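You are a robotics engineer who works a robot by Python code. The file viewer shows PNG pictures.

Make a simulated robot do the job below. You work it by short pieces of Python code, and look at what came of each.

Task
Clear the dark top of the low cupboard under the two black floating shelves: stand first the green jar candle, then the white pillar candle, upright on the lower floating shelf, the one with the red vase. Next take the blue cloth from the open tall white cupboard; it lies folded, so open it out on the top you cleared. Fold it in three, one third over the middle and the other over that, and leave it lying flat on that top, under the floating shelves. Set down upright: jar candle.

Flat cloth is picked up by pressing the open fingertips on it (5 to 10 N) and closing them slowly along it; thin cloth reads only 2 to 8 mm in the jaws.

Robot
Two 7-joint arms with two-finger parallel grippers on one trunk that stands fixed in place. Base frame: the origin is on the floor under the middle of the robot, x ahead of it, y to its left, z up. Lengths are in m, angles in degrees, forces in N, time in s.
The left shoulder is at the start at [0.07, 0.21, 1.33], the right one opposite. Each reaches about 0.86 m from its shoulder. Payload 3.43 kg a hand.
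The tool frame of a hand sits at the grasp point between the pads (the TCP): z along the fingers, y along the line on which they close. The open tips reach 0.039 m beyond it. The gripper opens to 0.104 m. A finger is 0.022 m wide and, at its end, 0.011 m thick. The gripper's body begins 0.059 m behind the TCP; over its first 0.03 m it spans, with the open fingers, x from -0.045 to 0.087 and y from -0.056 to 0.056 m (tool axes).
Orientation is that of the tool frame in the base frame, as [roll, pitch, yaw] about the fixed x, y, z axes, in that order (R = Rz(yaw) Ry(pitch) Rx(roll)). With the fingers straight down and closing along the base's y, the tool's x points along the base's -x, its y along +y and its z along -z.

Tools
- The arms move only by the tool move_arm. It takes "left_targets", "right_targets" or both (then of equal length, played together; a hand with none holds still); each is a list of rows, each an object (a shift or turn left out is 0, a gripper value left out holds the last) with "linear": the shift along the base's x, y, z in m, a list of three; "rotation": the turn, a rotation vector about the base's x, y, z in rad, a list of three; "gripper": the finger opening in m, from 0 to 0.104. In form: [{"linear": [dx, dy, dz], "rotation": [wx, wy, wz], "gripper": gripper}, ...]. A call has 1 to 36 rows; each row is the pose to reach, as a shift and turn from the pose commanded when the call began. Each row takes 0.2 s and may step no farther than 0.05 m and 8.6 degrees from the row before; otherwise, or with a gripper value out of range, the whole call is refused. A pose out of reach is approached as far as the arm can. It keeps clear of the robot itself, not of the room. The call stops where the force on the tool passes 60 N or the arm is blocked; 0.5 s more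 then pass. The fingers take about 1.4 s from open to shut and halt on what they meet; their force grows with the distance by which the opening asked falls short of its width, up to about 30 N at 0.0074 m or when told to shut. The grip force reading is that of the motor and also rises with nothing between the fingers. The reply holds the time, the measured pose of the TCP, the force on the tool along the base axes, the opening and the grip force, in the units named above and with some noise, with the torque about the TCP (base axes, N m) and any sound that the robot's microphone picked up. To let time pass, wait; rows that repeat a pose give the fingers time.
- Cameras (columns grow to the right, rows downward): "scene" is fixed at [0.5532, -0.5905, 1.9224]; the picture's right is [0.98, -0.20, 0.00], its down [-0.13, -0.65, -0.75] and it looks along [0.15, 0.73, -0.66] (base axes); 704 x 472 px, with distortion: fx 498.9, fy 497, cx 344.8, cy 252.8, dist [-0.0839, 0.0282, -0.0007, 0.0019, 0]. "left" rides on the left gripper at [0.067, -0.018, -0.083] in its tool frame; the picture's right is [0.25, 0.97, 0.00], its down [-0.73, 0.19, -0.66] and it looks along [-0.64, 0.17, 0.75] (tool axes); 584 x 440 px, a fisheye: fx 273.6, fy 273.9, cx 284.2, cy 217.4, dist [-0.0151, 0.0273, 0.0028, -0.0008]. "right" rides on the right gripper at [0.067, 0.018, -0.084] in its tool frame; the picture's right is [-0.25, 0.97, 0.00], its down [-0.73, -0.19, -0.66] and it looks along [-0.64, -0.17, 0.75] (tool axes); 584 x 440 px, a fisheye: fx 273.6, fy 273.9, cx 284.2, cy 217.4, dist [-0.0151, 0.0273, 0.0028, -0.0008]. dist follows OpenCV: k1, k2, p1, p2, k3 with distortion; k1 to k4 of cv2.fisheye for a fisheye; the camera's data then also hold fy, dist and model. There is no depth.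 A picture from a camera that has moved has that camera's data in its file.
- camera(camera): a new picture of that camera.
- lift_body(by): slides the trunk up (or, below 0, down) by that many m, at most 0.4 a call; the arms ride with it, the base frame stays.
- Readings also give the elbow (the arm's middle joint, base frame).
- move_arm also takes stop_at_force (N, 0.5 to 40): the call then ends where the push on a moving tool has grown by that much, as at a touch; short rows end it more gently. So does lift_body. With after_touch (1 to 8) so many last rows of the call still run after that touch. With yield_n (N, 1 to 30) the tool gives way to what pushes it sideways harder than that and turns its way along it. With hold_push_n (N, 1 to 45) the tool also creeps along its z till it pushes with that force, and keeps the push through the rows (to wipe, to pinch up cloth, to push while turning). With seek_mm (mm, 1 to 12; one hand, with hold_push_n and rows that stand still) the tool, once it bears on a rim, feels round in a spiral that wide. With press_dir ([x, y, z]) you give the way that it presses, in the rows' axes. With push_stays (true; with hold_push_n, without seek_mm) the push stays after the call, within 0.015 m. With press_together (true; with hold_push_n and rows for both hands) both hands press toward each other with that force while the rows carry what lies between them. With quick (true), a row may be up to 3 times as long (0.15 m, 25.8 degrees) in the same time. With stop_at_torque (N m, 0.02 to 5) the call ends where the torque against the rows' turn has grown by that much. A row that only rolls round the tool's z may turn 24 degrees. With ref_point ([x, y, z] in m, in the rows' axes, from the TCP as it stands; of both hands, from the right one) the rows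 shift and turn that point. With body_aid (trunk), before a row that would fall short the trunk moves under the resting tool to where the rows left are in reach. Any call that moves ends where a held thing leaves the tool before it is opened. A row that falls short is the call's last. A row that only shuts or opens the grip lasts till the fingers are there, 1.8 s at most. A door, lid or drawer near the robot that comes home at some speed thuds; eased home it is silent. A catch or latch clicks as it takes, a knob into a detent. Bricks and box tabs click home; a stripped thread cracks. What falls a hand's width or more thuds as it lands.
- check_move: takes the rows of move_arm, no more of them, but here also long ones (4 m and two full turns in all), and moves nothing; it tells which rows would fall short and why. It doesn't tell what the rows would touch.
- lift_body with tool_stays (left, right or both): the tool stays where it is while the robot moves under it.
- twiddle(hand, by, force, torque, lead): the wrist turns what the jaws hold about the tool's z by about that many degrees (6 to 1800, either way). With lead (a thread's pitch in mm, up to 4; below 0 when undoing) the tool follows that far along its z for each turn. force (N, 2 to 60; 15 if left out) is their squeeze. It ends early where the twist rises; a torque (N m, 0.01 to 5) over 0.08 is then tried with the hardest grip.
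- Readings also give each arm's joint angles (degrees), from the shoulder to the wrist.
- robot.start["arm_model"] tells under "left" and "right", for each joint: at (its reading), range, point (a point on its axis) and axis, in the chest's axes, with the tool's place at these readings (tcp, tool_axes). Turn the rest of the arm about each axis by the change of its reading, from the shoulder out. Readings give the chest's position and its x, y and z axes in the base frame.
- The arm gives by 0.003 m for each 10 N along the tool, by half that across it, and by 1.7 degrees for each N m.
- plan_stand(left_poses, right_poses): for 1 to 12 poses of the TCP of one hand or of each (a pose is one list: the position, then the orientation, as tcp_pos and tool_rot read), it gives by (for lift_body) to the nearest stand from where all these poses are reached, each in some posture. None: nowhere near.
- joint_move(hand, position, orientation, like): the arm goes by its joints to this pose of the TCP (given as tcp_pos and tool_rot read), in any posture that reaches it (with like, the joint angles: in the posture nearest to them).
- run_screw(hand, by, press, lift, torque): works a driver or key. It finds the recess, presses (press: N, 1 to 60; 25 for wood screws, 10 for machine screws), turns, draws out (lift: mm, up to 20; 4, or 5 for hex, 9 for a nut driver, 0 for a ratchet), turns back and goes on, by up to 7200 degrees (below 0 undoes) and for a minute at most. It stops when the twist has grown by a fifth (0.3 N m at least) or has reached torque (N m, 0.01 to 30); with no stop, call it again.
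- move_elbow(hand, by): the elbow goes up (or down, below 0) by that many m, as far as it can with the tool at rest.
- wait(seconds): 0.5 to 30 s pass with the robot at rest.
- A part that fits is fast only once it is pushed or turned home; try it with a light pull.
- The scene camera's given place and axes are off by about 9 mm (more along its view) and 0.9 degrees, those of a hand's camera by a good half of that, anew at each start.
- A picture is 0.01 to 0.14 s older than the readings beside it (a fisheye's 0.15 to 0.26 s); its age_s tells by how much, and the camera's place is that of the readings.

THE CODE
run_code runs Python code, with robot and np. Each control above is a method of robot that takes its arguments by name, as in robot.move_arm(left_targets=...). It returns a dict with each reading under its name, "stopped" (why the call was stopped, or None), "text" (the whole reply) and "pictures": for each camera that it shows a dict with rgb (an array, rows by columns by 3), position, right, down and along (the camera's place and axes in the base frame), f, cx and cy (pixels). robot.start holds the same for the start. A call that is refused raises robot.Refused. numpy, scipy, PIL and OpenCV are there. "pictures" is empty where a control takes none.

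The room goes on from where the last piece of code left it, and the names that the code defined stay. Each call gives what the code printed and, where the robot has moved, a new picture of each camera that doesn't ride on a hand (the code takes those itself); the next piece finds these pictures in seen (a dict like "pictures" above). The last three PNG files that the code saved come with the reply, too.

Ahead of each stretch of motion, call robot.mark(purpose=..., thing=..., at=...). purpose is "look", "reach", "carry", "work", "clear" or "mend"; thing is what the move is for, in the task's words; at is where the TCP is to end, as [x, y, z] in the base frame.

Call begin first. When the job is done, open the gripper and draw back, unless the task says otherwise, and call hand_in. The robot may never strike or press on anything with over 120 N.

Request:
begin()

```text
The code runs in /workdir/runs/start0.
clock: 0.0
left_tcp_pos: [0.32, 0.4034, 1.3957]
left_tool_rot: [-179.9, -0.1, -180.0]
left_ft_force: [-0.2, 0.3, -0.4]
left_moment: [-0.02, 0.0, 0.01]
left_width: 0.104
left_gripper_force: 0.1
left_joint angles: [5.8, 146.7, 9.8, 109.2, -79.9, 58.0, 117.1]
left_elbow: [0.0684, 0.3985, 1.6284]
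right_tcp_pos: [0.4426, 0.0705, 1.4428]
right_tool_rot: [-179.9, 0.0, -179.9]
right_ft_force: [0.1, -0.8, 0.2]
right_moment: [-0.02, 0.0, -0.02]
right_width: 0.1039
right_gripper_force: 0.1
right_joint angles: [161.0, -13.4, -137.4, 72.9, -30.3, 83.2, -166.0]
right_elbow: [0.1993, -0.1052, 1.6437]
trunk travel left (down, up): [-0.825, 0.115]
chest position: [0.0032, 0.0031, 1.3302]
chest axes: [[1.0, 0.0004, -0.0024], [-0.0004, 1.0, -0.002], [0.0024, 0.002, 1.0]]
at 0 s; pictures: scene
```

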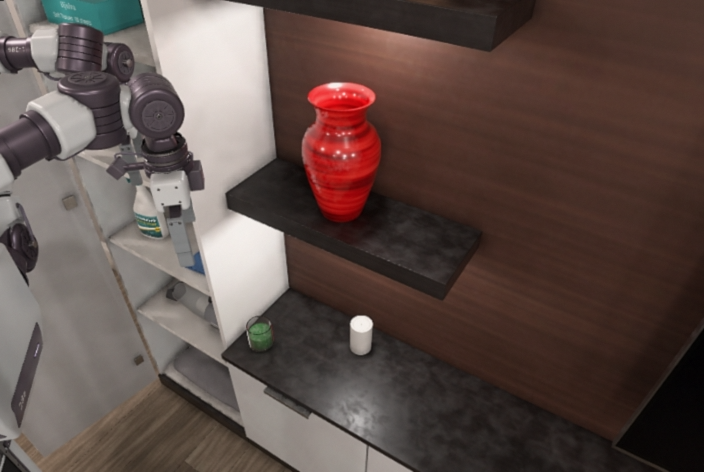

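```python
import numpy as np, cv2, json
from PIL import Image
print(robot.start.keys())
for k,v in robot.start.items():
    if k!='pictures': print(k,v)
P={}
for c in ['scene','left','right']:
    r=robot.camera(camera=c)
    p=r['pictures'][c]; P[c]=p
    print(c,{k:v for k,v in p.items() if k!='rgb'})
    im=Image.fromarray(p['rgb']); im=im.resize((im.width*2,im.height*2),Image.LANCZOS); im.save(f'{c}0.png')
```

```text
dict_keys(['stopped', 'text', 'clock', 'left_tcp_pos', 'left_tool_rot', 'left_ft_force', 'left_moment', 'left_width', 'left_gripper_force', 'left_joint angles', 'left_elbow', 'right_tcp_pos', 'right_tool_rot', 'right_ft_force', 'right_moment', 'right_width', 'right_gripper_force', 'right_joint angles', 'right_elbow', 'trunk travel left (down, up)', 'chest position', 'chest axes', 'pictures', 'arm_model'])
stopped None
text clock: 0.0
left_tcp_pos: [0.32, 0.4034, 1.3957]
left_tool_rot: [-179.9, -0.1, -180.0]
left_ft_force: [-0.2, 0.3, -0.4]
left_moment: [-0.02, 0.0, 0.01]
left_width: 0.104
left_gripper_force: 0.1
left_joint angles: [5.8, 146.7, 9.8, 109.2, -79.9, 58.0, 117.1]
left_elbow: [0.0684, 0.3985, 1.6284]
right_tcp_pos: [0.4426, 0.0705, 1.4428]
right_tool_rot: [-179.9, 0.0, -179.9]
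right_ft_force: [0.1, -0.8, 0.2]
right_moment: [-0.02, 0.0, -0.02]
right_width: 0.1039
right_gripper_force: 0.1
right_joint angles: [161.0, -13.4, -137.4, 72.9, -30.3, 83.2, -166.0]
right_elbow: [0.1993, -0.1052, 1.6437]
trunk travel left (down, up): [-0.825, 0.115]
chest position: [0.0032, 0.0031, 1.3302]
chest axes: [[1.0, 0.0004, -0.0024], [-0.0004, 1.0, -0.002], [0.0024, 0.002, 1.0]]
clock 0.0
left_tcp_pos [0.32, 0.4034, 1.3957]
left_tool_rot [-179.9, -0.1, -180.0]
left_ft_force [-0.2, 0.3, -0.4]
left_moment [-0.02, 0.0, 0.01]
left_width 0.104
left_gripper_force 0.1
left_joint angles [5.8, 146.7, 9.8, 109.2, -79.9, 58.0, 117.1]
left_elbow [0.0684, 0.3985, 1.6284]
right_tcp_pos [0.4426, 0.0705, 1.4428]
right_tool_rot [-179.9, 0.0, -179.9]
right_ft_force [0.1, -0.8, 0.2]
right_moment [-0.02, 0.0, -0.02]
right_width 0.1039
right_gripper_force 0.1
right_joint angles [161.0, -13.4, -137.4, 72.9, -30.3, 83.2, -166.0]
right_elbow [0.1993, -0.1052, 1.6437]
trunk travel left (down, up) [-0.825, 0.115]
chest position [0.0032, 0.0031, 1.3302]
chest axes [[1.0, 0.0004, -0.0024], [-0.0004, 1.0, -0.002], [0.0024, 0.002, 1.0]]
arm_model {'left': {'at': [5.81, 146.71, 9.84, 109.24, -79.91, 57.99, 117.11], 'range': [[-66.0, 170.0], [-23.0, 147.0], [-147.0, 147.0], [2.0, 144.0], [-84.0, 84.0], [-115.0, 115.0], [-172.0, 172.0]], 'point': [[0.0668, 0.1362, 0.0007], [0.0668, 0.2069, 0.0008], [0.0575, 0.2652, 0.0895], [0.0654, 0.3969, 0.3024], [0.2834, 0.3407, 0.308], [0.3127, 0.398, 0.2682], [0.313, 0.3982, 0.2132]], 'axis': [[0.0, -1.0, -0.002], [0.9946, -0.0002, 0.1037], [0.0867, -0.5473, -0.8325], [0.226, 0.8246, -0.5186], [-0.2378, -0.4695, -0.8503], [-0.8904, 0.4551, -0.0022], [-0.004, -0.0029, 1.0]], 'slides': [False, False, False, False, False, False, False], 'tcp': [0.3135, 0.3986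, 0.0687], 'tool_axes': [[-1.0, -0.0006, -0.004], [-0.0006, 1.0, 0.0029], [0.004, 0.0029, -1.0]]}, 'right': {'at': [160.97, -13.4, -137.41, 72.9, -30.29, 83.19, -165.99], 'range': [[-66.0, 170.0], [-23.0, 147.0], [-147.0, 147.0], [2.0, 144.0], [-84.0, 84.0], [-115.0, 115.0], [-172.0, 172.0]], 'point': [[0.0668, -0.1415, 0.0001], [0.0668, -0.2122, 0.0], [0.1003, -0.1877, 0.0981], [0.1982, -0.1106, 0.3153], [0.3599, 0.0459, 0.3236], [0.4329, 0.0642, 0.315], [0.4331, 0.0643, 0.26]], 'axis': [[0.0, -1.0, -0.002], [0.9461, 0.0007, -0.3238], [0.315, 0.2299, 0.9208], [-0.6956, 0.716, 0.0592], [0.1112, 0.0259, 0.9935], [-0.2426, 0.9701, 0.0019], [0.0038, 0.0029, -1.0]], 'slides': [False, False, False, False, False, False, False], 'tcp': [0.4337, 0.0647, 0.1155], 'tool_axes': [[-1.0, -0.0006, -0.0038], [-0.0006, 1.0, 0.0029], [0.0038, 0.0029, -1.0]]}}
scene {'position': array([ 0.5532, -0.5905,  1.9224]), 'right': array([ 0.9808, -0.195 ,  0.    ]), 'down': array([-0.1292, -0.65  , -0.7488]), 'along': array([ 0.146 ,  0.7345, -0.6628]), 'f': 498.9, 'cx': 344.8, 'cy': 252.8, 'fy': 497.0, 'dist': array([-0.0839,  0.0282, -0.0007,  0.0019,  0.    ]), 'model': 'radial', 'age_s': 0.09}
left {'position': array([0.2535, 0.3885, 1.4804]), 'right': array([-2.541e-01,  9.672e-01, -2.000e-04]), 'down': array([0.7293, 0.1917, 0.6568]), 'along': array([ 0.6352,  0.1667, -0.7541]), 'f': 273.6, 'cx': 284.2, 'cy': 217.4, 'fy': 273.9, 'dist': array([-0.0151,  0.0273,  0.0028, -0.0008]), 'model': 'fisheye', 'age_s': 0.208}
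right {'position': array([0.3731, 0.0868, 1.5262]), 'right': array([ 0.252 ,  0.9677, -0.0027]), 'down': array([ 0.7302, -0.1882,  0.6568]), 'along': array([ 0.6351, -0.1674, -0.754 ]), 'f': 273.6, 'cx': 284.2, 'cy': 217.4, 'fy': 273.9, 'dist': array([-0.0151,  0.0273,  0.0028, -0.0008]), 'model': 'fisheye', 'age_s': 0.193}
at 0 s; pictures: scene0.png, left0.png, right0.png
```

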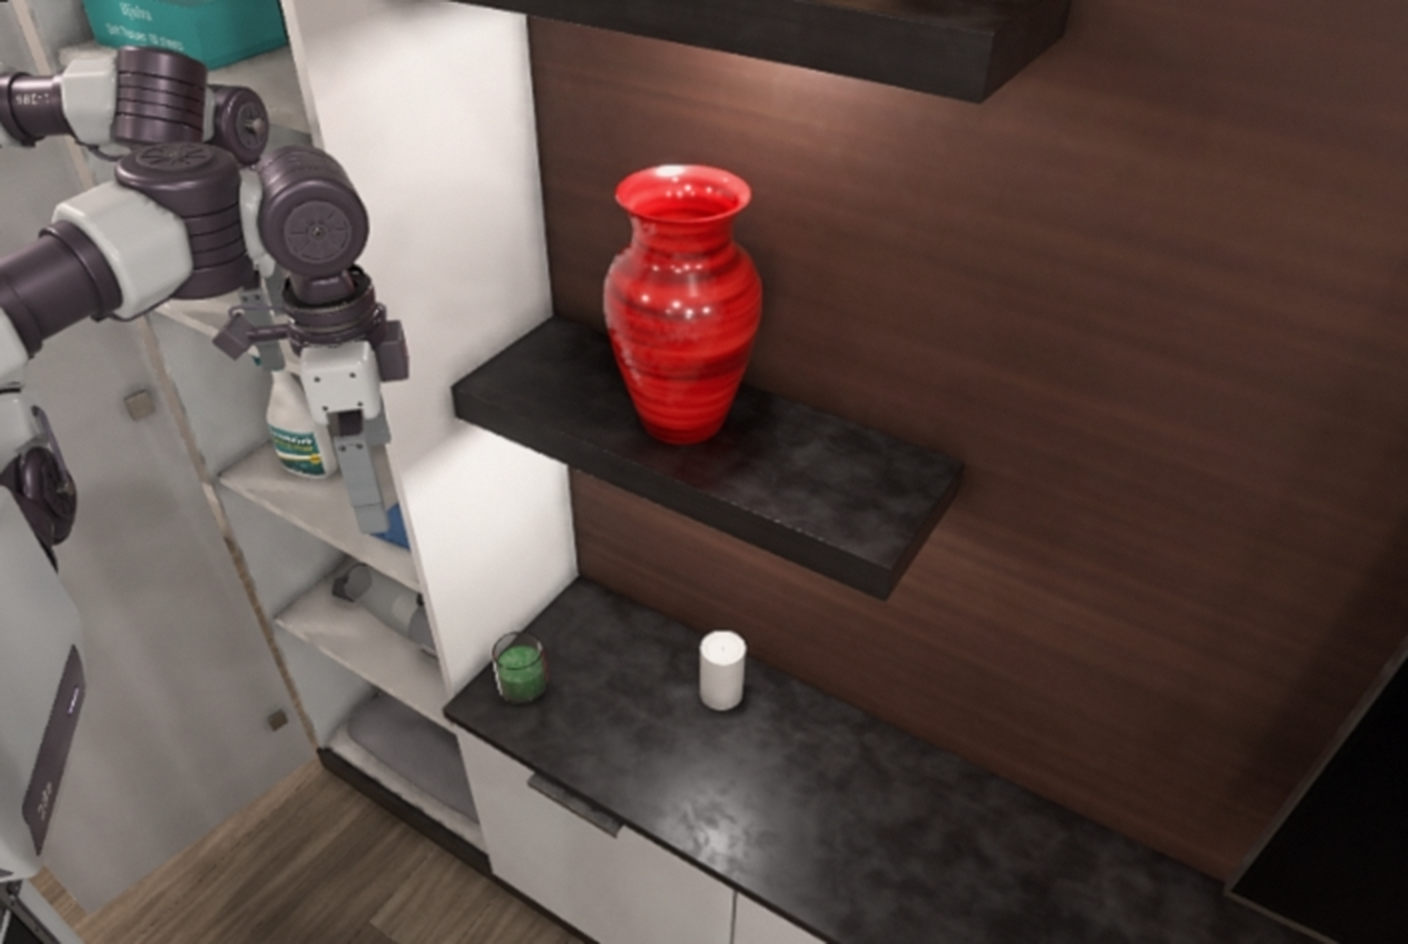

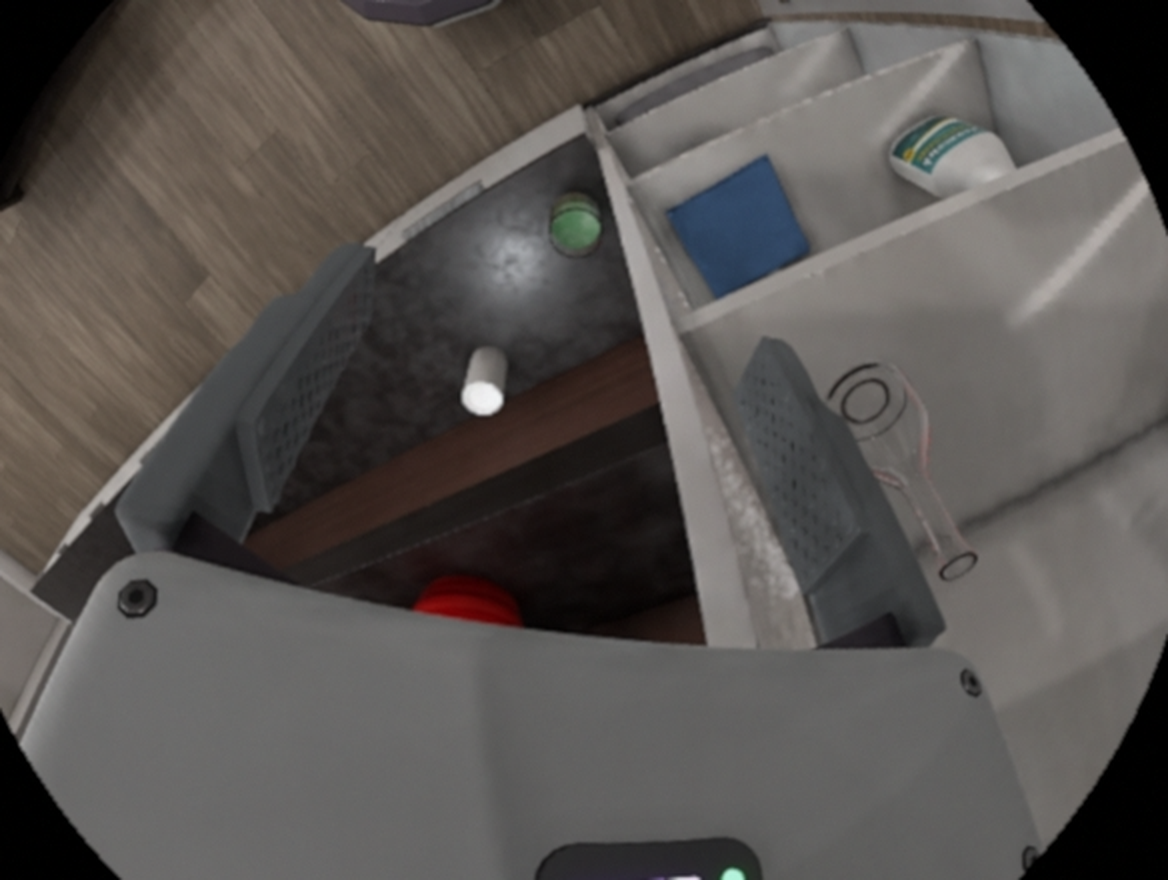

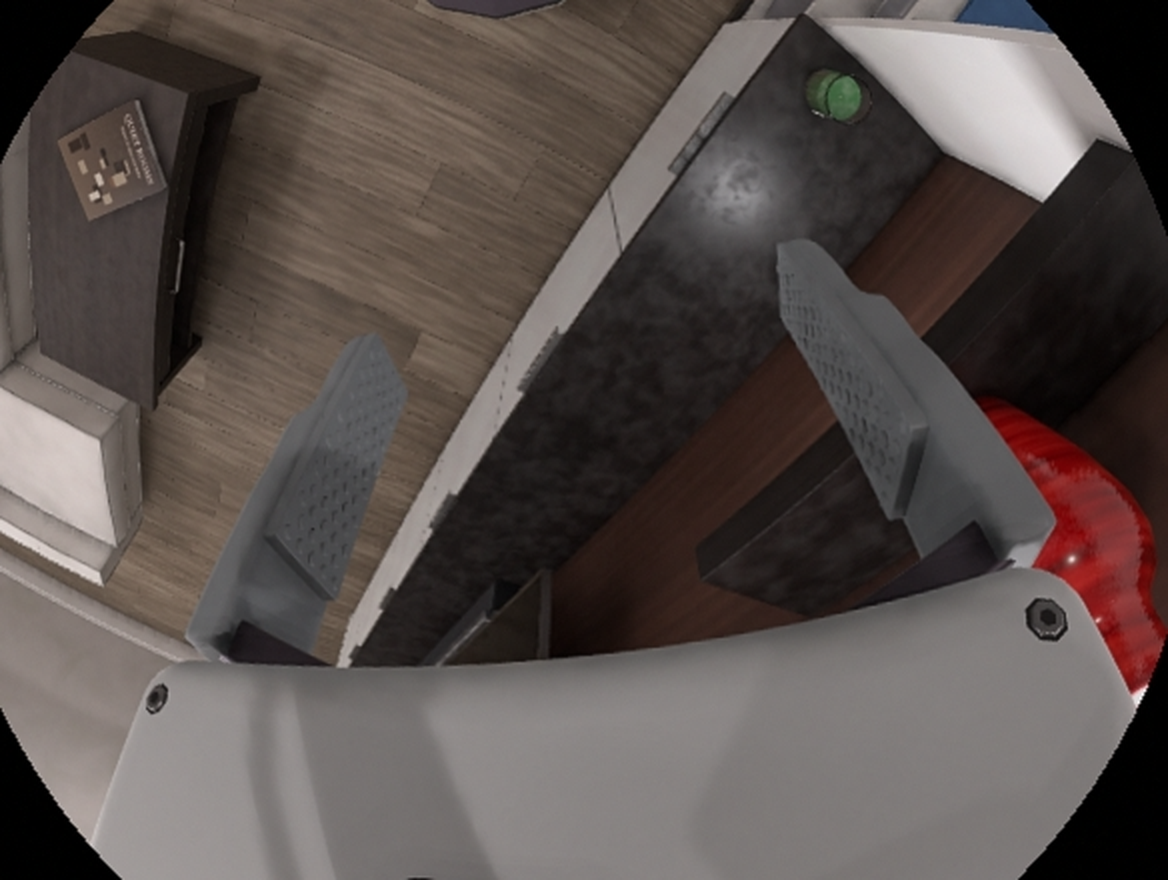

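```python
from scipy.spatial.transform import Rotation as Rot
from scipy.optimize import least_squares
np.set_printoptions(precision=4,suppress=True,linewidth=150)
def Kmat(p): return np.array([[p['f'],0,p['cx']],[0,p.get('fy',p['f']),p['cy']],[0,0,1.]])
def Rc(p): return np.array([p['right'],p['down'],p['along']])
def ray(p,u,v):
    pt=np.array([[[u,v]]],float)
    if p.get('model')=='fisheye':
        xd=(u-p['cx'])/p['f']; yd=(v-p['cy'])/p['fy']; rd=np.hypot(xd,yd); k=p['dist']; th=rd
        for i in range(30):
            f=th*(1+k[0]*th**2+k[1]*th**4+k[2]*th**6+k[3]*th**8)-rd
            df=1+3*k[0]*th**2+5*k[1]*th**4+7*k[2]*th**6+9*k[3]*th**8
            th-=f/df
        d=np.array([np.sin(th)*xd/max(rd,1e-9),np.sin(th)*yd/max(rd,1e-9),np.cos(th)])
    else:
        q=cv2.undistortPoints(pt,Kmat(p),np.array(p['dist']))[0,0]; d=np.array([q[0],q[1],1.])
    d=Rc(p).T@d
    return np.array(p['position']),d/np.linalg.norm(d)
def proj(p,X):
    X=np.atleast_2d(np.array(X,float)); c=(X-p['position'])@Rc(p).T
    if p.get('model')=='fisheye':
        r=np.hypot(c[:,0],c[:,1]); th=np.arctan2(r,c[:,2]); k=p['dist']
        rd=th*(1+k[0]*th**2+k[1]*th**4+k[2]*th**6+k[3]*th**8)
        return np.stack([p['cx']+p['f']*rd*c[:,0]/np.maximum(r,1e-9),p['cy']+p['fy']*rd*c[:,1]/np.maximum(r,1e-9)],1)
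    return cv2.projectPoints(c,np.zeros(3),np.zeros(3),Kmat(p),np.array(p['dist']))[0][:,0]
def tri(obs):
    A=np.zeros((3,3));b=np.zeros(3)
    for p,u,v in obs:
        o,d=ray(p,u,v); M=np.eye(3)-np.outer(d,d); A+=M;b+=M@o
    X=np.linalg.solve(A,b)
    return X,[np.round(proj(p,X)[0]-[u,v],1) for p,u,v in obs]
def onz(p,u,v,z):
    o,d=ray(p,u,v); return o+d*(z-o[2])/d[2]
def h(u,v): return (u/2-.25,v/2-.25)
def crop(p,box,s,name,grid=20,gain=1.0,gamma=1.0):
    from PIL import ImageDraw
    a=p['rgb'] if isinstance(p,dict) else p
    a=(np.clip((a/255.*gain),0,1)**gamma*255).astype(np.uint8)
    x0,y0,x1,y1=box
    im=Image.fromarray(a).crop(box).resize(((x1-x0)*s,(y1-y0)*s),Image.BICUBIC)
    d=ImageDraw.Draw(im)
    if grid:
        for x in range((x0//grid+1)*grid,x1,grid):
            X=(x-x0+.5)*s; d.line([(X,0),(X,8)],fill=(255,255,0)); d.text((X+2,8),str(x),fill=(255,255,0))
            for y in range((y0//grid+1)*grid,y1,grid):
                Y=(y-y0+.5)*s; d.ellipse([X-1,Y-1,X+1,Y+1],fill=(255,255,0))
        for y in range((y0//grid+1)*grid,y1,grid):
            Y=(y-y0+.5)*s; d.line([(0,Y),(8,Y)],fill=(255,255,0)); d.text((10,Y-4),str(y),fill=(255,255,0))
    im.save(name)
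S,L,R_=P['scene'],P['left'],P['right']
pts={'front corner':[(S,*h(445,712)),(L,*h(586,135)),(R_,*h(803,14))],
'back corner':[(S,*h(580,577)),(R_,*h(944,153))],
'shelf FL top':[(S,*h(452,387)),(R_,*h(1133,150))],
'shelf FL bot':[(S,*h(456,417)),(R_,*h(1098,139))],
'shelf FR top':[(S,*h(891,570)),(R_,*h(701,580))],
'shelf FR bot':[(S,*h(885,598)),(R_,*h(697,548))],
'pillar top':[(S,*h(723,646)),(L,*h(483,397))],
'jar wax':[(S,*h(520,660)),(L,*h(576,229)),(R_,*h(843,97))],
'door gap':[(S,*h(735,890)),(R_,*h(622,250))],
'mid shelf left front':[(S,*h(220,477)),(L,*h(975,42))],
'low shelf left front':[(S,*h(277,620)),(L,*h(846,30))],
}
for k,v in pts.items(): print(k,*tri(v))
crop(S,(180,230,420,400),5,'a.png',gamma=.7)
crop(L,(220,20,520,240),4,'b.png',gamma=.8)
crop(R_,(340,0,584,130),5,'c.png',gamma=.7)
```

```text
front corner [0.3751 0.4473 0.6262] [array([ 5.8, -4.5]), array([ 0.2, -3.6]), array([-3.1, -2.5])]
back corner [0.6145 0.6687 0.6725] [array([ 2.7, -4.6]), array([-4. , -3.8])]
shelf FL top [0.463  0.4799 1.2183] [array([ 0.3, -2.9]), array([-4.4, -2.3])]
shelf FL bot [0.4634 0.479  1.1772] [array([ 1. , -4.5]), array([-6.3, -3.9])]
shelf FR top [0.9082 0.0986 1.1799] [array([ 0.9, -2.6]), array([-1.7, -1.8])]
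shelf FR bot [0.9088 0.1008 1.1337] [array([ 0.9, -2.4]), array([-1.5, -1.7])]
pillar top [0.8043 0.3832 0.7586] [array([ 2. , -2.8]), array([-0.9, -3.1])]
jar wax [0.5043 0.4632 0.7102] [array([ 4.9, -4.8]), array([-0.5, -3.3]), array([-2.7, -2.9])]
door gap [0.7573 0.0812 0.5686] [array([ 1.7, -1.7]), array([-1.1, -1.4])]
mid shelf left front [0.0282 0.8462 0.839 ] [array([ 5.9, -1.3]), array([ 1.6, -7.3])]
low shelf left front [0.0329 0.8339 0.4857] [array([ 5.5, -1.8]), array([ 0.5, -5.6])]
at 0 s; pictures: a.png, b.png, c.png
```

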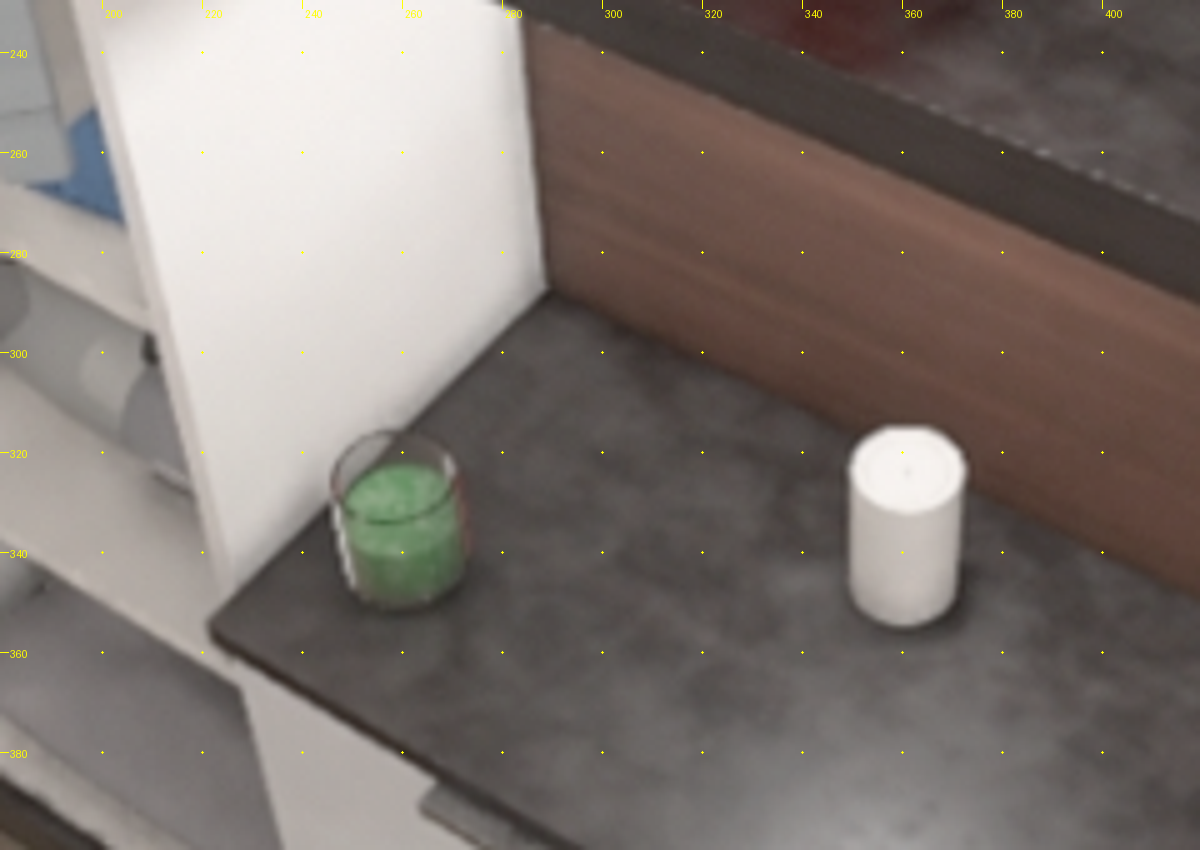

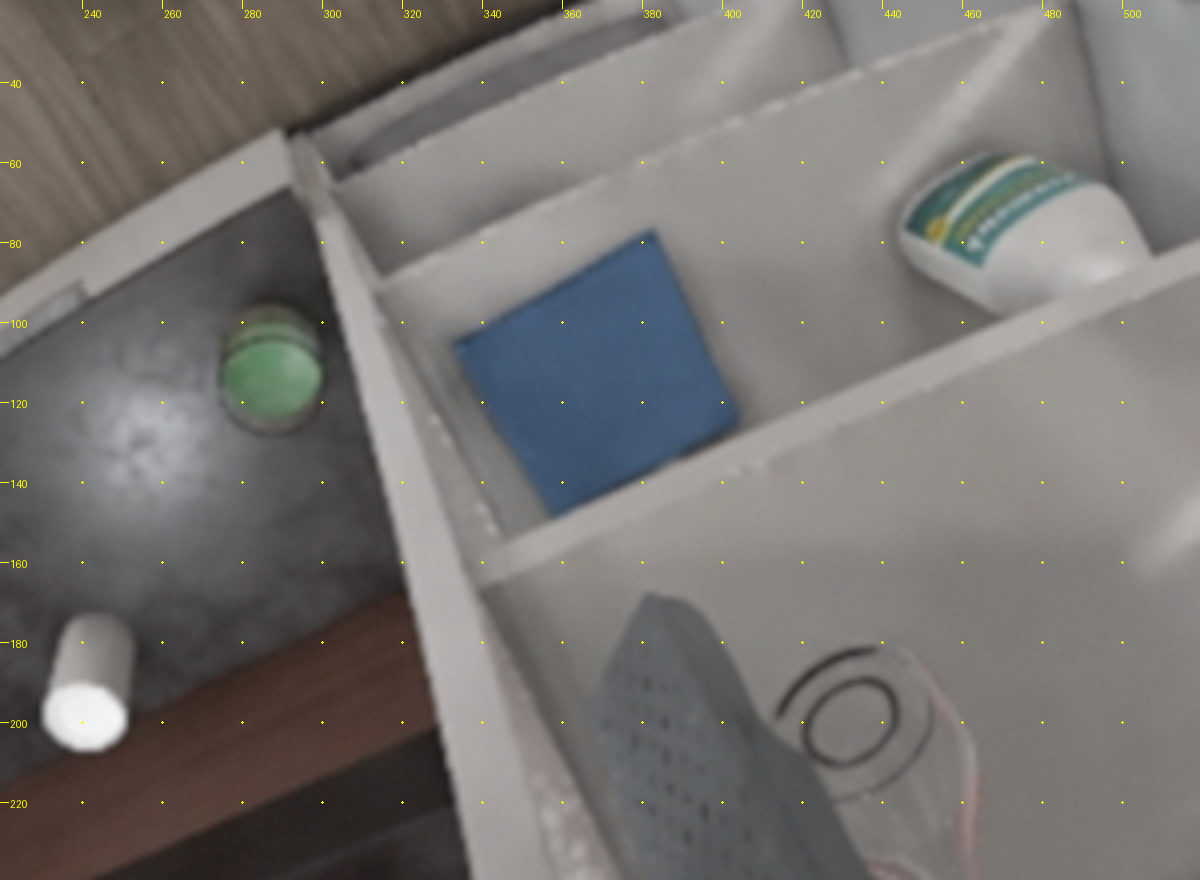

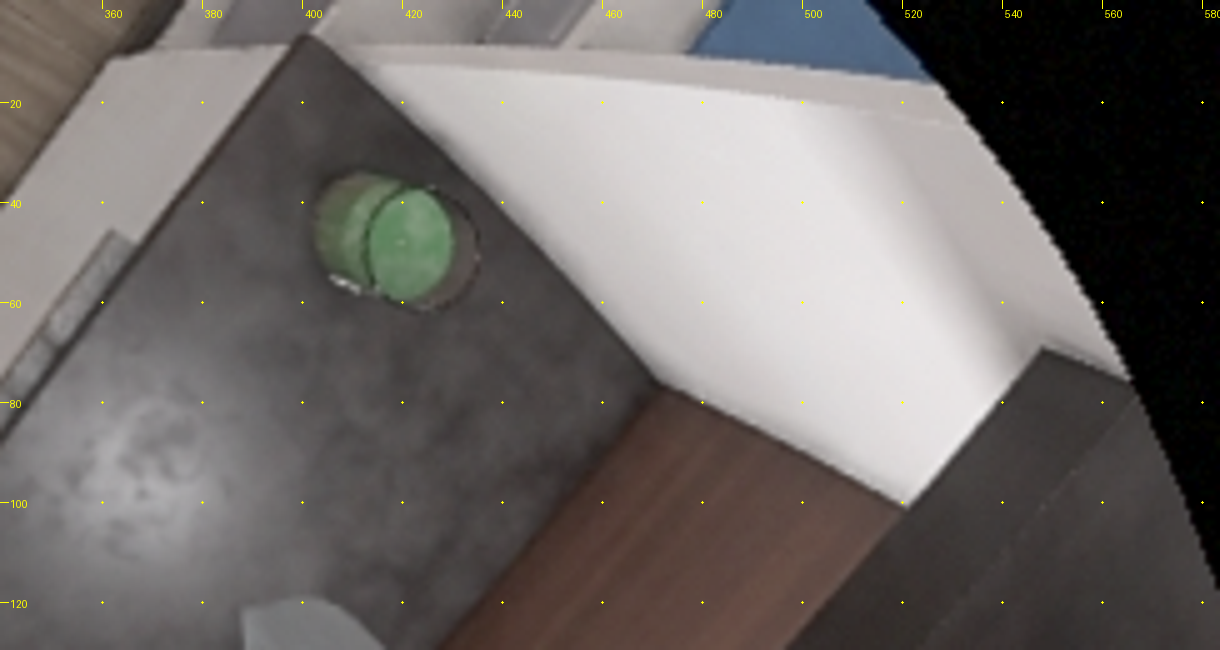

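```python
crop(S,(210,130,500,320),5,'a.png',gamma=.6)
crop(S,(80,130,260,440),4,'b.png',gamma=.8)
crop(R_,(260,60,480,330),5,'c.png',gamma=.55)
```

```text
at 0 s; pictures: a.png, b.png, c.png
```

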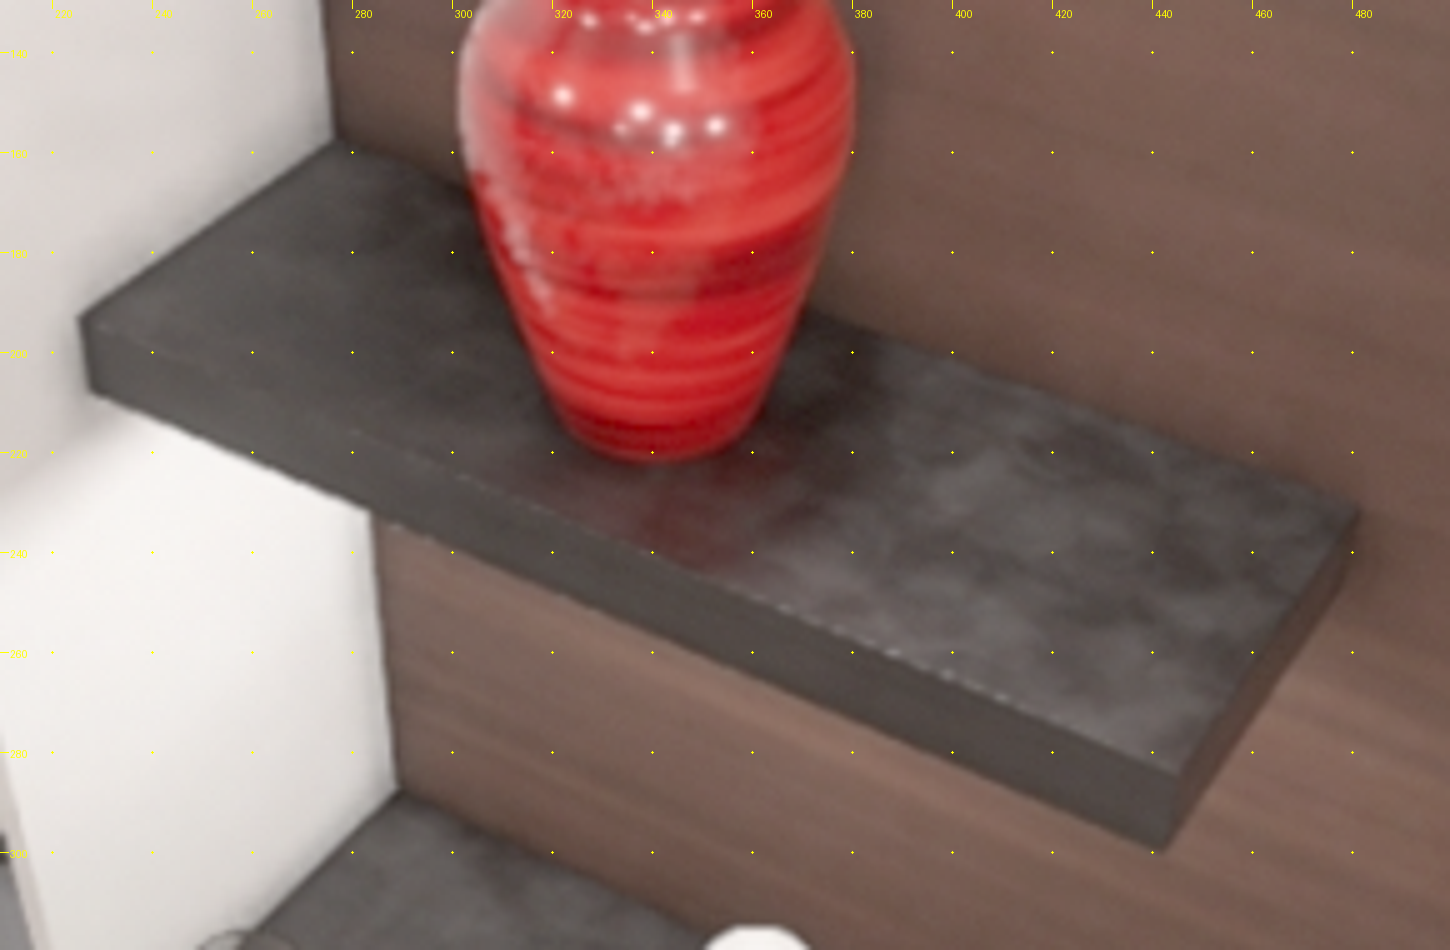

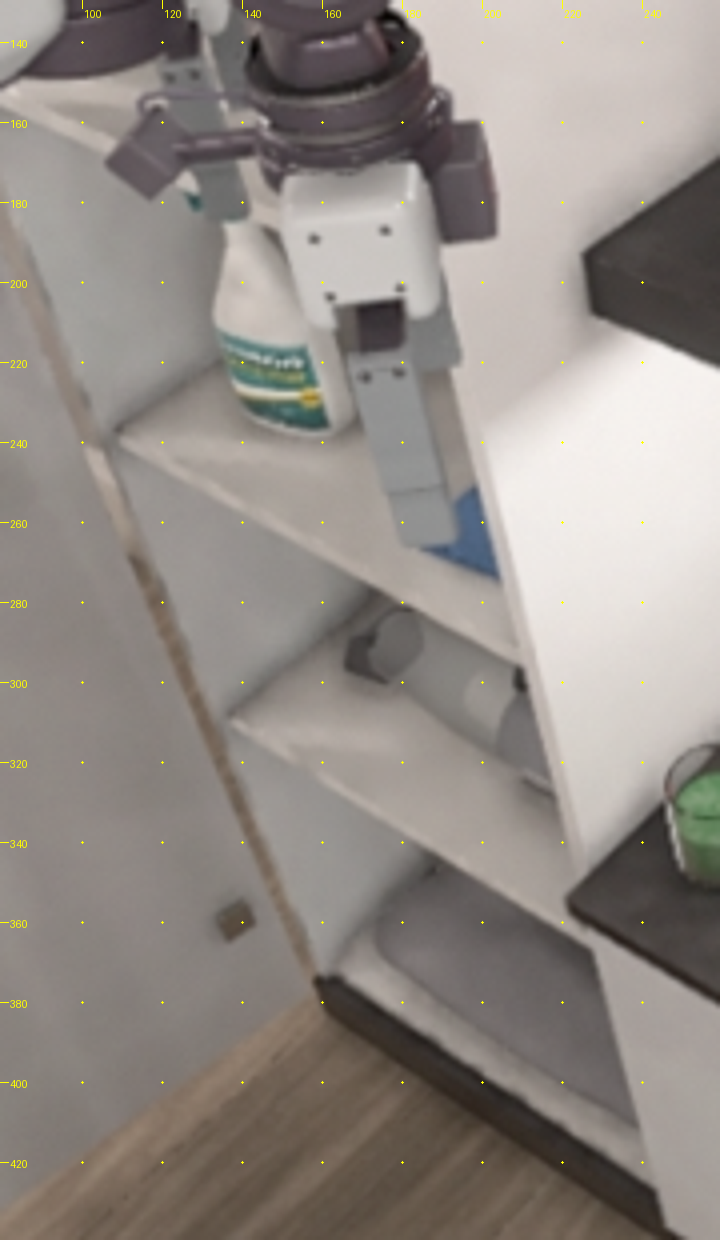

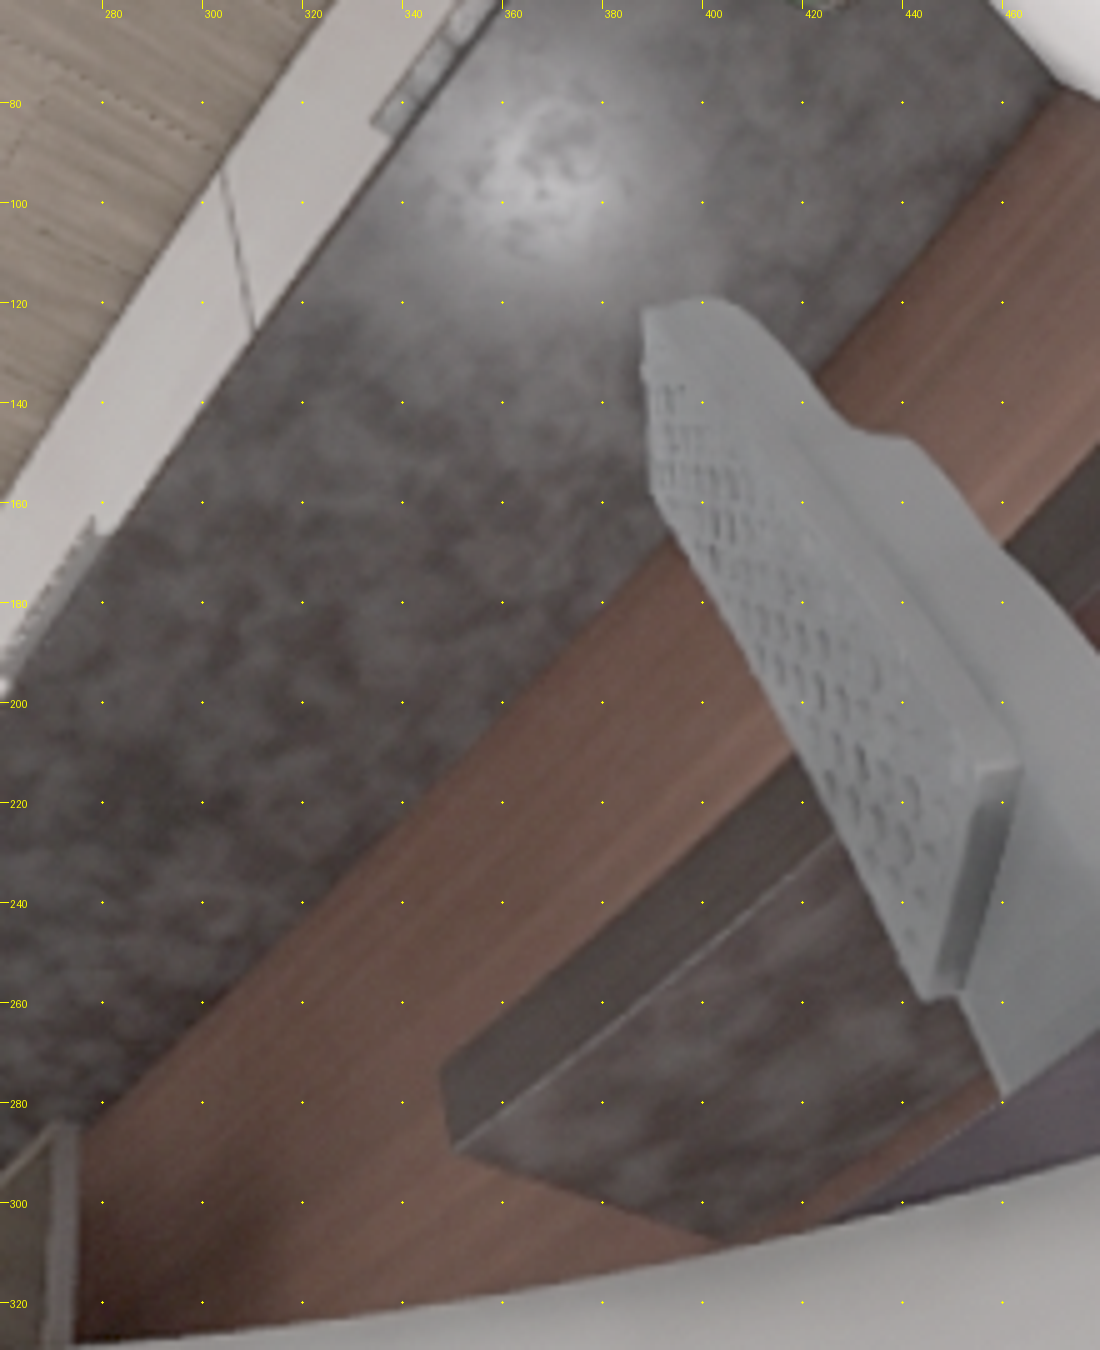

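```python
def Rtool(rpy): return Rot.from_euler('xyz',rpy,degrees=True).as_matrix()
st=robot.start
TL0=(np.array(st['left_tcp_pos']),Rtool(st['left_tool_rot'])); TR0=(np.array(st['right_tcp_pos']),Rtool(st['right_tool_rot']))
def corr(p,c):
    q=dict(p); R=Rc(p); R2=Rot.from_rotvec(c[3:6]).as_matrix()@R
    q['position']=np.array(p['position'])+R.T@c[:3]; q['right'],q['down'],q['along']=R2
    return q
names=dict(yaw=-41.,ox=.61,oy=.66,zt=.64,D=.33,sa0=.005,sa1=.58,sd=.24,sz=1.19,szb=1.145,aL=-.52,aR=-.02,dsh=.3,z1=.48,z2=.84,z3=1.2,dside=.31,
 uz=1.65,uzb=1.6,ua1=.58,ud=.24,pa=.3,pd=.1,pz=.75,ja=.06,jd=.22,jz=.72,jw=.70,gap=.5,dd=.31,h1a=.15,h2a=.33,hd=.34,hz=.6,ca=-.23,cd=.25)
keys=list(names)
def W(g,a,d,z):
    y=np.radians(g['yaw']); ea=np.array([np.cos(y),np.sin(y),0]); ed=np.array([np.sin(y),-np.cos(y),0])
    return np.array([g['ox'],g['oy'],0])+a*ea+d*ed+[0,0,z]
def model_obs(g):
    w=lambda a,d,z:W(g,a,d,z); G=type('G',(),g)
    pt=[('S',w(0,G.D,G.zt),221.5,354.5),('R',w(0,G.D,G.zt),400.5,6.5),
    ('S',w(0,0,G.zt),289.3,287.5),('R',w(0,0,G.zt),471.5,76),
    ('S',w(G.sa0,G.sd,G.sz),225.3,193.2),('S',w(G.sa0,G.sd,G.szb),227.5,207.8),('R',w(G.sa0,G.sd,G.szb),548.3,68.7),('R',w(G.sa0,G.sd,G.sz),567,76.5),
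    ('S',w(G.sa0,0,G.sz),276.8,157.3),('S',w(G.sa1,0,G.sz),481.5,231.8),('R',w(G.sa1,0,G.sz),408,309),
    ('S',w(G.sa1,G.sd,G.sz),445,284.8),('S',w(G.sa1,G.sd,G.szb),442,299.8),('R',w(G.sa1,G.sd,G.sz),350,289.8),('R',w(G.sa1,G.sd,G.szb),347.5,273.5),
    ('S',w(G.aL,G.dsh,G.z2),108.5,237),('L',w(G.aL,G.dsh,G.z2),487,20.5),('S',w(G.aL,G.dsh,G.z1),137,308.5),('L',w(G.aL,G.dsh,G.z1),423,15),
    ('L',w(G.aR,G.dsh,G.z2),315,92),('L',w(G.aR,G.dsh,G.z1),302.5,66),('L',w(G.aR,G.dsh,G.z3),340,165.5),
    ('S',w(G.pa,G.pd,G.pz),361,323.3),('L',w(G.pa,G.pd,G.pz),241,198.5),
    ('S',w(G.ja,G.jd,G.jz),258.5,324.8),('R',w(G.ja,G.jd,G.jz),424,49.3),('L',w(G.ja,G.jd,G.jz),287,116),
    ('S',w(G.h1a,G.hd,G.hz),263.3,391),('R',w(G.h1a,G.hd,G.hz),362.3,45.5),('L',w(G.h1a,G.hd,G.hz),239,90),
    ('R',w(G.h2a,G.hd,G.hz),333.7,84),('S',w(G.h2a,G.hd,G.hz),308,417.5),
    ('S',w(G.ua1,G.ud,G.uzb),490,51),('S',w(G.ua1,G.ud,G.uz),497,16),('S',w(G.ua1,0,G.uzb),531,19),
    ]
    ln=[('S',w(0,G.D,G.zt),w(1,G.D,G.zt),[(295,403.5),(412,469.5)]),
    ('R',w(0,G.D,G.zt),w(1,G.D,G.zt),[(311,126),(282,165),(229,246),(199,294)]),
    ('L',w(0,G.D,G.zt),w(1,G.D,G.zt),[(290,67),(221,108),(189,130)]),
    ('R',w(0,0,G.zt),w(1,0,G.zt),[(424,133),(394,168),(340,224),(278,285)]),
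    ('L',w(0,0,G.zt),w(1,0,G.zt),[(320,168),(252,198),(135,258)]),
    ('S',w(0,0,G.zt),w(1,0,G.zt),[(349,315.5),(419,348)]),
    ('L',w(0,G.sd,G.szb),w(1,G.sd,G.szb),[(329,202),(243,240)]),
    ('L',w(0,G.sd,G.sz),w(1,G.sd,G.sz),[(333,221),(151,293)]),
    ('S',w(0,0,0),w(0,0,1),[(284,232),(274,131),(263.5,10)]),
    ('R',w(0,0,0),w(0,0,1),[(520.5,101)]),
    ('S',w(0,G.dside,0),w(0,G.dside,1),[(225.5,346),(197.5,232),(162,70),(147,2)]),
    ('R',w(0,G.dside,0),w(0,G.dside,1),[(415,12.5),(470,16.5),(530,24)]),
    ('L',w(0,G.dside,0),w(0,G.dside,1),[(301,85),(320,168),(337,238),(353,322)]),
    ('S',w(0,G.dsh,G.z2),w(1,G.dsh,G.z2),[(209,292)]),
    ('S',w(0,G.dsh,G.z3),w(1,G.dsh,G.z3),[(81,151),(110,163.5)]),
    ('L',w(0,G.dsh,G.z3),w(1,G.dsh,G.z3),[(519,84),(440,117)]),
    ('S',w(0,G.ud,G.uzb),w(1,G.ud,G.uzb),[(228,0.5),(264,7)]),
    ]
    for T,us in((TR0,[(180,265.7),(193.5,264.7)]),(TL0,[(129,184.7),(141.7,183.7)])):
        pt.append(('S',T[0]+T[1]@[.011,-.063,.039],*us[0])); pt.append(('S',T[0]+T[1]@[-.011,-.063,.039],*us[1]))
    return pt,ln
def res(x,verbose=False):
    g=dict(zip(keys,x[18:])); C={'S':corr(S,x[:6]),'L':corr(L,x[6:12]),'R':corr(R_,x[12:18])}
    pt,ln=model_obs(g); r=[]
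    for c,X,u,v in pt:
        e=proj(C[c],X)[0]-[u,v]; r+=list(e/0.8)
        if verbose: print(c,u,v,e.round(1))
    for c,A,B,us in ln:
        for u,v in us:
            o,d=ray(C[c],u,v); n=np.cross(A-o,B-o); n/=np.linalg.norm(n); e=n@d*C[c]['f']; r.append(e/0.9)
            if verbose: print('line',c,u,v,round(e,1))
    for i,(sp,sr) in enumerate([(.007,.6),(.0035,.35),(.0035,.35)]):
        r+=list(x[6*i:6*i+3]/sp)+list(x[6*i+3:6*i+6]/np.radians(sr))
    r+=list((x[18:]-np.array(list(names.values())))/np.array([10]+[.3]*(len(keys)-1)))
    return np.array(r)
sol=least_squares(res,np.r_[np.zeros(18),list(names.values())],loss='soft_l1')
res(sol.x,True); g=dict(zip(keys,sol.x[18:]))
sd=np.sqrt(np.diag(np.linalg.inv(sol.jac.T@sol.jac)))
for i in range(3): print(sol.x[6*i:6*i+3],np.degrees(sol.x[6*i+3:6*i+6]))
print({k:(round(v,4),round(s,4)) for (k,v),s in zip(g.items(),sd[18:])})
```

```text
S 221.5 354.5 [-2.   0.3]
R 400.5 6.5 [ 0.4 -1.2]
S 289.3 287.5 [ 0.1 -0.3]
R 471.5 76 [-0.   0.2]
S 225.3 193.2 [-0.2 -0.2]
S 227.5 207.8 [ 0.2 -0.4]
R 548.3 68.7 [0.  0.1]
R 567 76.5 [ 0.3 -0.1]
S 276.8 157.3 [0.4 0.1]
S 481.5 231.8 [ 1.  -0.8]
R 408 309 [-1.3 -0.7]
S 445 284.8 [-0.2 -0. ]
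S 442 299.8 [-0.2  0.3]
R 350 289.8 [ 0.5 -0.2]
R 347.5 273.5 [0.2 0.3]
S 108.5 237 [ 0.1 -0.3]
L 487 20.5 [ 0.  -0.1]
S 137 308.5 [-0.  -0.1]
L 423 15 [-0.4 -0.6]
L 315 92 [-2.  -0.1]
L 302.5 66 [0.1 0.7]
L 340 165.5 [ 0.1 -1.3]
S 361 323.3 [-0.   0.1]
L 241 198.5 [0.  0.1]
S 258.5 324.8 [-0.3  0. ]
R 424 49.3 [-0.3  0.1]
L 287 116 [0.2 0.3]
S 263.3 391 [ 0.  -0.1]
R 362.3 45.5 [-0.3  0.5]
L 239 90 [ 0.5 -0.2]
R 333.7 84 [-0.   0.6]
S 308 417.5 [-0.6  0.1]
S 490 51 [0.3 0.3]
S 497 16 [-0.3 -0. ]
S 531 19 [-0. -0.]
S 180 265.7 [-0.3  0.5]
S 193.5 264.7 [ 0.6 -0.5]
S 129 184.7 [1.2 0.1]
S 141.7 183.7 [-0.7 -0.1]
line S 295 403.5 2.5
line S 412 469.5 0.2
line R 311 126 0.2
line R 282 165 1.5
line R 229 246 0.3
line R 199 294 -0.4
line L 290 67 -0.2
line L 221 108 -0.3
line L 189 130 -0.4
line R 424 133 -0.6
line R 394 168 -1.4
line R 340 224 -0.3
line R 278 285 0.4
line L 320 168 -0.7
line L 252 198 1.7
line L 135 258 2.0
line S 349 315.5 -0.7
line S 419 348 -1.8
line L 329 202 -0.0
line L 243 240 -0.5
line L 333 221 -0.2
line L 151 293 -0.1
line S 284 232 -0.0
line S 274 131 -0.5
line S 263.5 10 -0.2
line R 520.5 101 -0.1
line S 225.5 346 -1.0
line S 197.5 232 -1.1
line S 162 70 0.5
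line S 147 2 0.5
line R 415 12.5 -0.0
line R 470 16.5 0.5
line R 530 24 -0.3
line L 301 85 -0.1
line L 320 168 1.8
line L 337 238 0.0
line L 353 322 -0.8
line S 209 292 -0.1
line S 81 151 -1.0
line S 110 163.5 -1.4
line L 519 84 2.1
line L 440 117 2.5
line S 228 0.5 0.1
line S 264 7 0.2
[0.0062 0.0013 0.0003] [-0.3488 -0.9539 -0.485 ]
[-0.0001  0.0009 -0.0003] [-0.1316 -0.2343 -0.1619]
[0.0011 0.0007 0.0032] [-0.0348  0.1529  0.3541]
{'yaw': (np.float64(-45.1688), np.float64(0.2523)), 'ox': (np.float64(0.6411), np.float64(0.0033)), 'oy': (np.float64(0.7122), np.float64(0.0049)), 'zt': (np.float64(0.6227), np.float64(0.0075)), 'D': (np.float64(0.3697), np.float64(0.0031)), 'sa0': (np.float64(0.0008), np.float64(0.0021)), 'sa1': (np.float64(0.6385), np.float64(0.0041)), 'sd': (np.float64(0.222), np.float64(0.0028)), 'sz': (np.float64(1.1672), np.float64(0.0034)), 'szb': (np.float64(1.1194), np.float64(0.0038)), 'aL': (np.float64(-0.5034), np.float64(0.0079)), 'aR': (np.float64(-0.0221), np.float64(0.0014)), 'dsh': (np.float64(0.33), np.float64(0.004)), 'z1': (np.float64(0.5038), np.float64(0.0127)), 'z2': (np.float64(0.8639), np.float64(0.0089)), 'z3': (np.float64(1.2), np.float64(0.0065)), 'dside': (np.float64(0.3343), np.float64(0.0034)), 'uz': (np.float64(1.7146), np.float64(0.0031)), 'uzb': (np.float64(1.6625), np.float64(0.0026)), 'ua1': (np.float64(0.6384), np.float64(0.0039)), 'ud': (np.float64(0.2133), np.float64(0.0045)), 'pa': (np.float64(0.3608), np.float64(0.0034)), 'pd': (np.float64(0.0922), np.float64(0.0041)), 'pz': (np.float64(0.7391), np.float64(0.0075)), 'ja': (np.float64(0.0834), np.float64(0.0022)), 'jd': (np.float64(0.2591), np.float64(0.0037)), 'jz': (np.float64(0.7171), np.float64(0.0078)), 'jw': (np.float64(0.7), np.float64(0.3)), 'gap': (np.float64(0.5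), np.float64(0.3)), 'dd': (np.float64(0.31), np.float64(0.3)), 'h1a': (np.float64(0.1896), np.float64(0.0025)), 'h2a': (np.float64(0.3577), np.float64(0.0035)), 'hd': (np.float64(0.3826), np.float64(0.0039)), 'hz': (np.float64(0.5924), np.float64(0.0082)), 'ca': (np.float64(-0.23), np.float64(0.3)), 'cd': (np.float64(0.25), np.float64(0.3))}
at 0 s; pictures: none, as the robot has not moved
```

```python
CS,CL,CR=sol.x[:6].copy(),sol.x[6:12].copy(),sol.x[12:18].copy()
Sc,Lc,Rr=corr(S,CS),corr(L,CL),corr(R_,CR)
y=np.radians(g['yaw']); EA=np.array([np.cos(y),np.sin(y),0]); ED=np.array([np.sin(y),-np.cos(y),0]); EZ=np.array([0,0,1.]); O=np.array([g['ox'],g['oy'],0])
def F(X): X=np.array(X)-O; return np.stack([X@EA,X@ED,X@EZ],-1)
def B(a,d=None,z=None):
    if d is None: a,d,z=a
    return O+a*EA+d*ED+z*EZ
print('robot',F([0,0,0]),'Lsh',F([.07,.21,1.33]),'Rsh',F([.07,-.21,1.33]), 'L tcp',F(TL0[0]),'R tcp',F(TR0[0]))
print('cloth',[F(onz(Lc,u,v,g['z2']+.006)) for u,v in [(333,105.5),(382.5,76.5),(404.5,124),(358,149.5)]])
print('cloth S',[F(onz(Sc,u,v,g['z2']+.003)) for u,v in [(184,266.5),(204,274)]])
print('jar rim',[F(onz(Sc,u,v,g['jz'])) for u,v in [(246,327),(271,323),(258,315.5),(258,334)]], 'jar base', F(onz(Sc,260,351.5,g['zt'])))
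print('jar rim R',[F(onz(Rr,u,v,g['jz'])) for u,v in [(412.5,49),(435.5,50),(424,37),(424,61.7)]])
print('pillar',[F(onz(Sc,u,v,g['pz'])) for u,v in [(349.5,323.5),(372.7,323.5)]], 'base',F(onz(Sc,360,354.5,g['zt'])))
print('vase base',[F(onz(Sc,u,v,g['sz'])) for u,v in [(341,222),(320.5,209),(362,209)]])
print('vase belly',[F(onz(Sc,u,v,g['sz']+.2)) for u,v in [(301,150),(381,148)]],'rim',[F(onz(Sc,u,v,g['sz']+.33)) for u,v in [(307.5,96),(375.5,96)]])
print('bottle',[F(onz(Sc,u,v,g['z2'])) for u,v in [(138,232),(157,238)]],[F(onz(Lc,u,v,g['z2'])) for u,v in [(445,78),(465,58)]])
print('door bottom',[F(onz(Sc,u,v,.08)) for u,v in [(158,375),(80,428),(42,458)]])
print('tv',F(onz(Sc,613,445,g['zt']+.05)))
crop(P['left'],(325,70,415,160),10,'a.png',gain=1.8,grid=10)
```

```text
robot [0.0531 0.9567 0.    ] Lsh [-0.0465  0.759   1.33  ] Rsh [0.2513 1.0552 1.33  ] L tcp [-0.0074  0.4454  1.3957] R tcp [0.3151 0.5932 1.4428]
cloth [array([-0.0481,  0.2808,  0.8699]), array([-0.1835,  0.2951,  0.8699]), array([-0.1938,  0.1577,  0.8699]), array([-0.0559,  0.1451,  0.8699])]
cloth S [array([-0.1701,  0.2937,  0.8669]), array([-0.0924,  0.2835,  0.8669])]
jar rim [array([0.0571, 0.2872, 0.7171]), array([0.1125, 0.2307, 0.7171]), array([0.0573, 0.229 , 0.7171]), array([0.1072, 0.2881, 0.7171])] jar base [0.1005 0.2867 0.6227]
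jar rim R [array([0.107 , 0.2881, 0.7171]), array([0.0575, 0.2273, 0.7171]), array([0.0531, 0.283 , 0.7171]), array([0.112 , 0.2329, 0.7171])]
pillar [array([0.3313, 0.1121, 0.7391]), array([0.3916, 0.0728, 0.7391])] base [0.3773 0.1192 0.6227]
vase base [array([0.3309, 0.1592, 1.1672]), array([0.2572, 0.1422, 1.1672]), array([0.3459, 0.0841, 1.1672])]
vase belly [array([0.2548, 0.2052, 1.3672]), array([0.3989, 0.0999, 1.3672])] rim [array([0.2759, 0.2005, 1.4972]), array([0.3922, 0.1242, 1.4972])]
bottle [array([-0.4379,  0.2568,  0.8639]), array([-0.3565,  0.2425,  0.8639])] [array([-0.3394,  0.2284,  0.8639]), array([-0.4107,  0.2584,  0.8639])]
door bottom [array([-0.5139,  0.3515,  0.08  ]), array([-0.5825,  0.714 ,  0.08  ]), array([-0.5967,  0.8821,  0.08  ])]
tv [1.1323 0.0448 0.6727]
at 0 s; pictures: a.png
```

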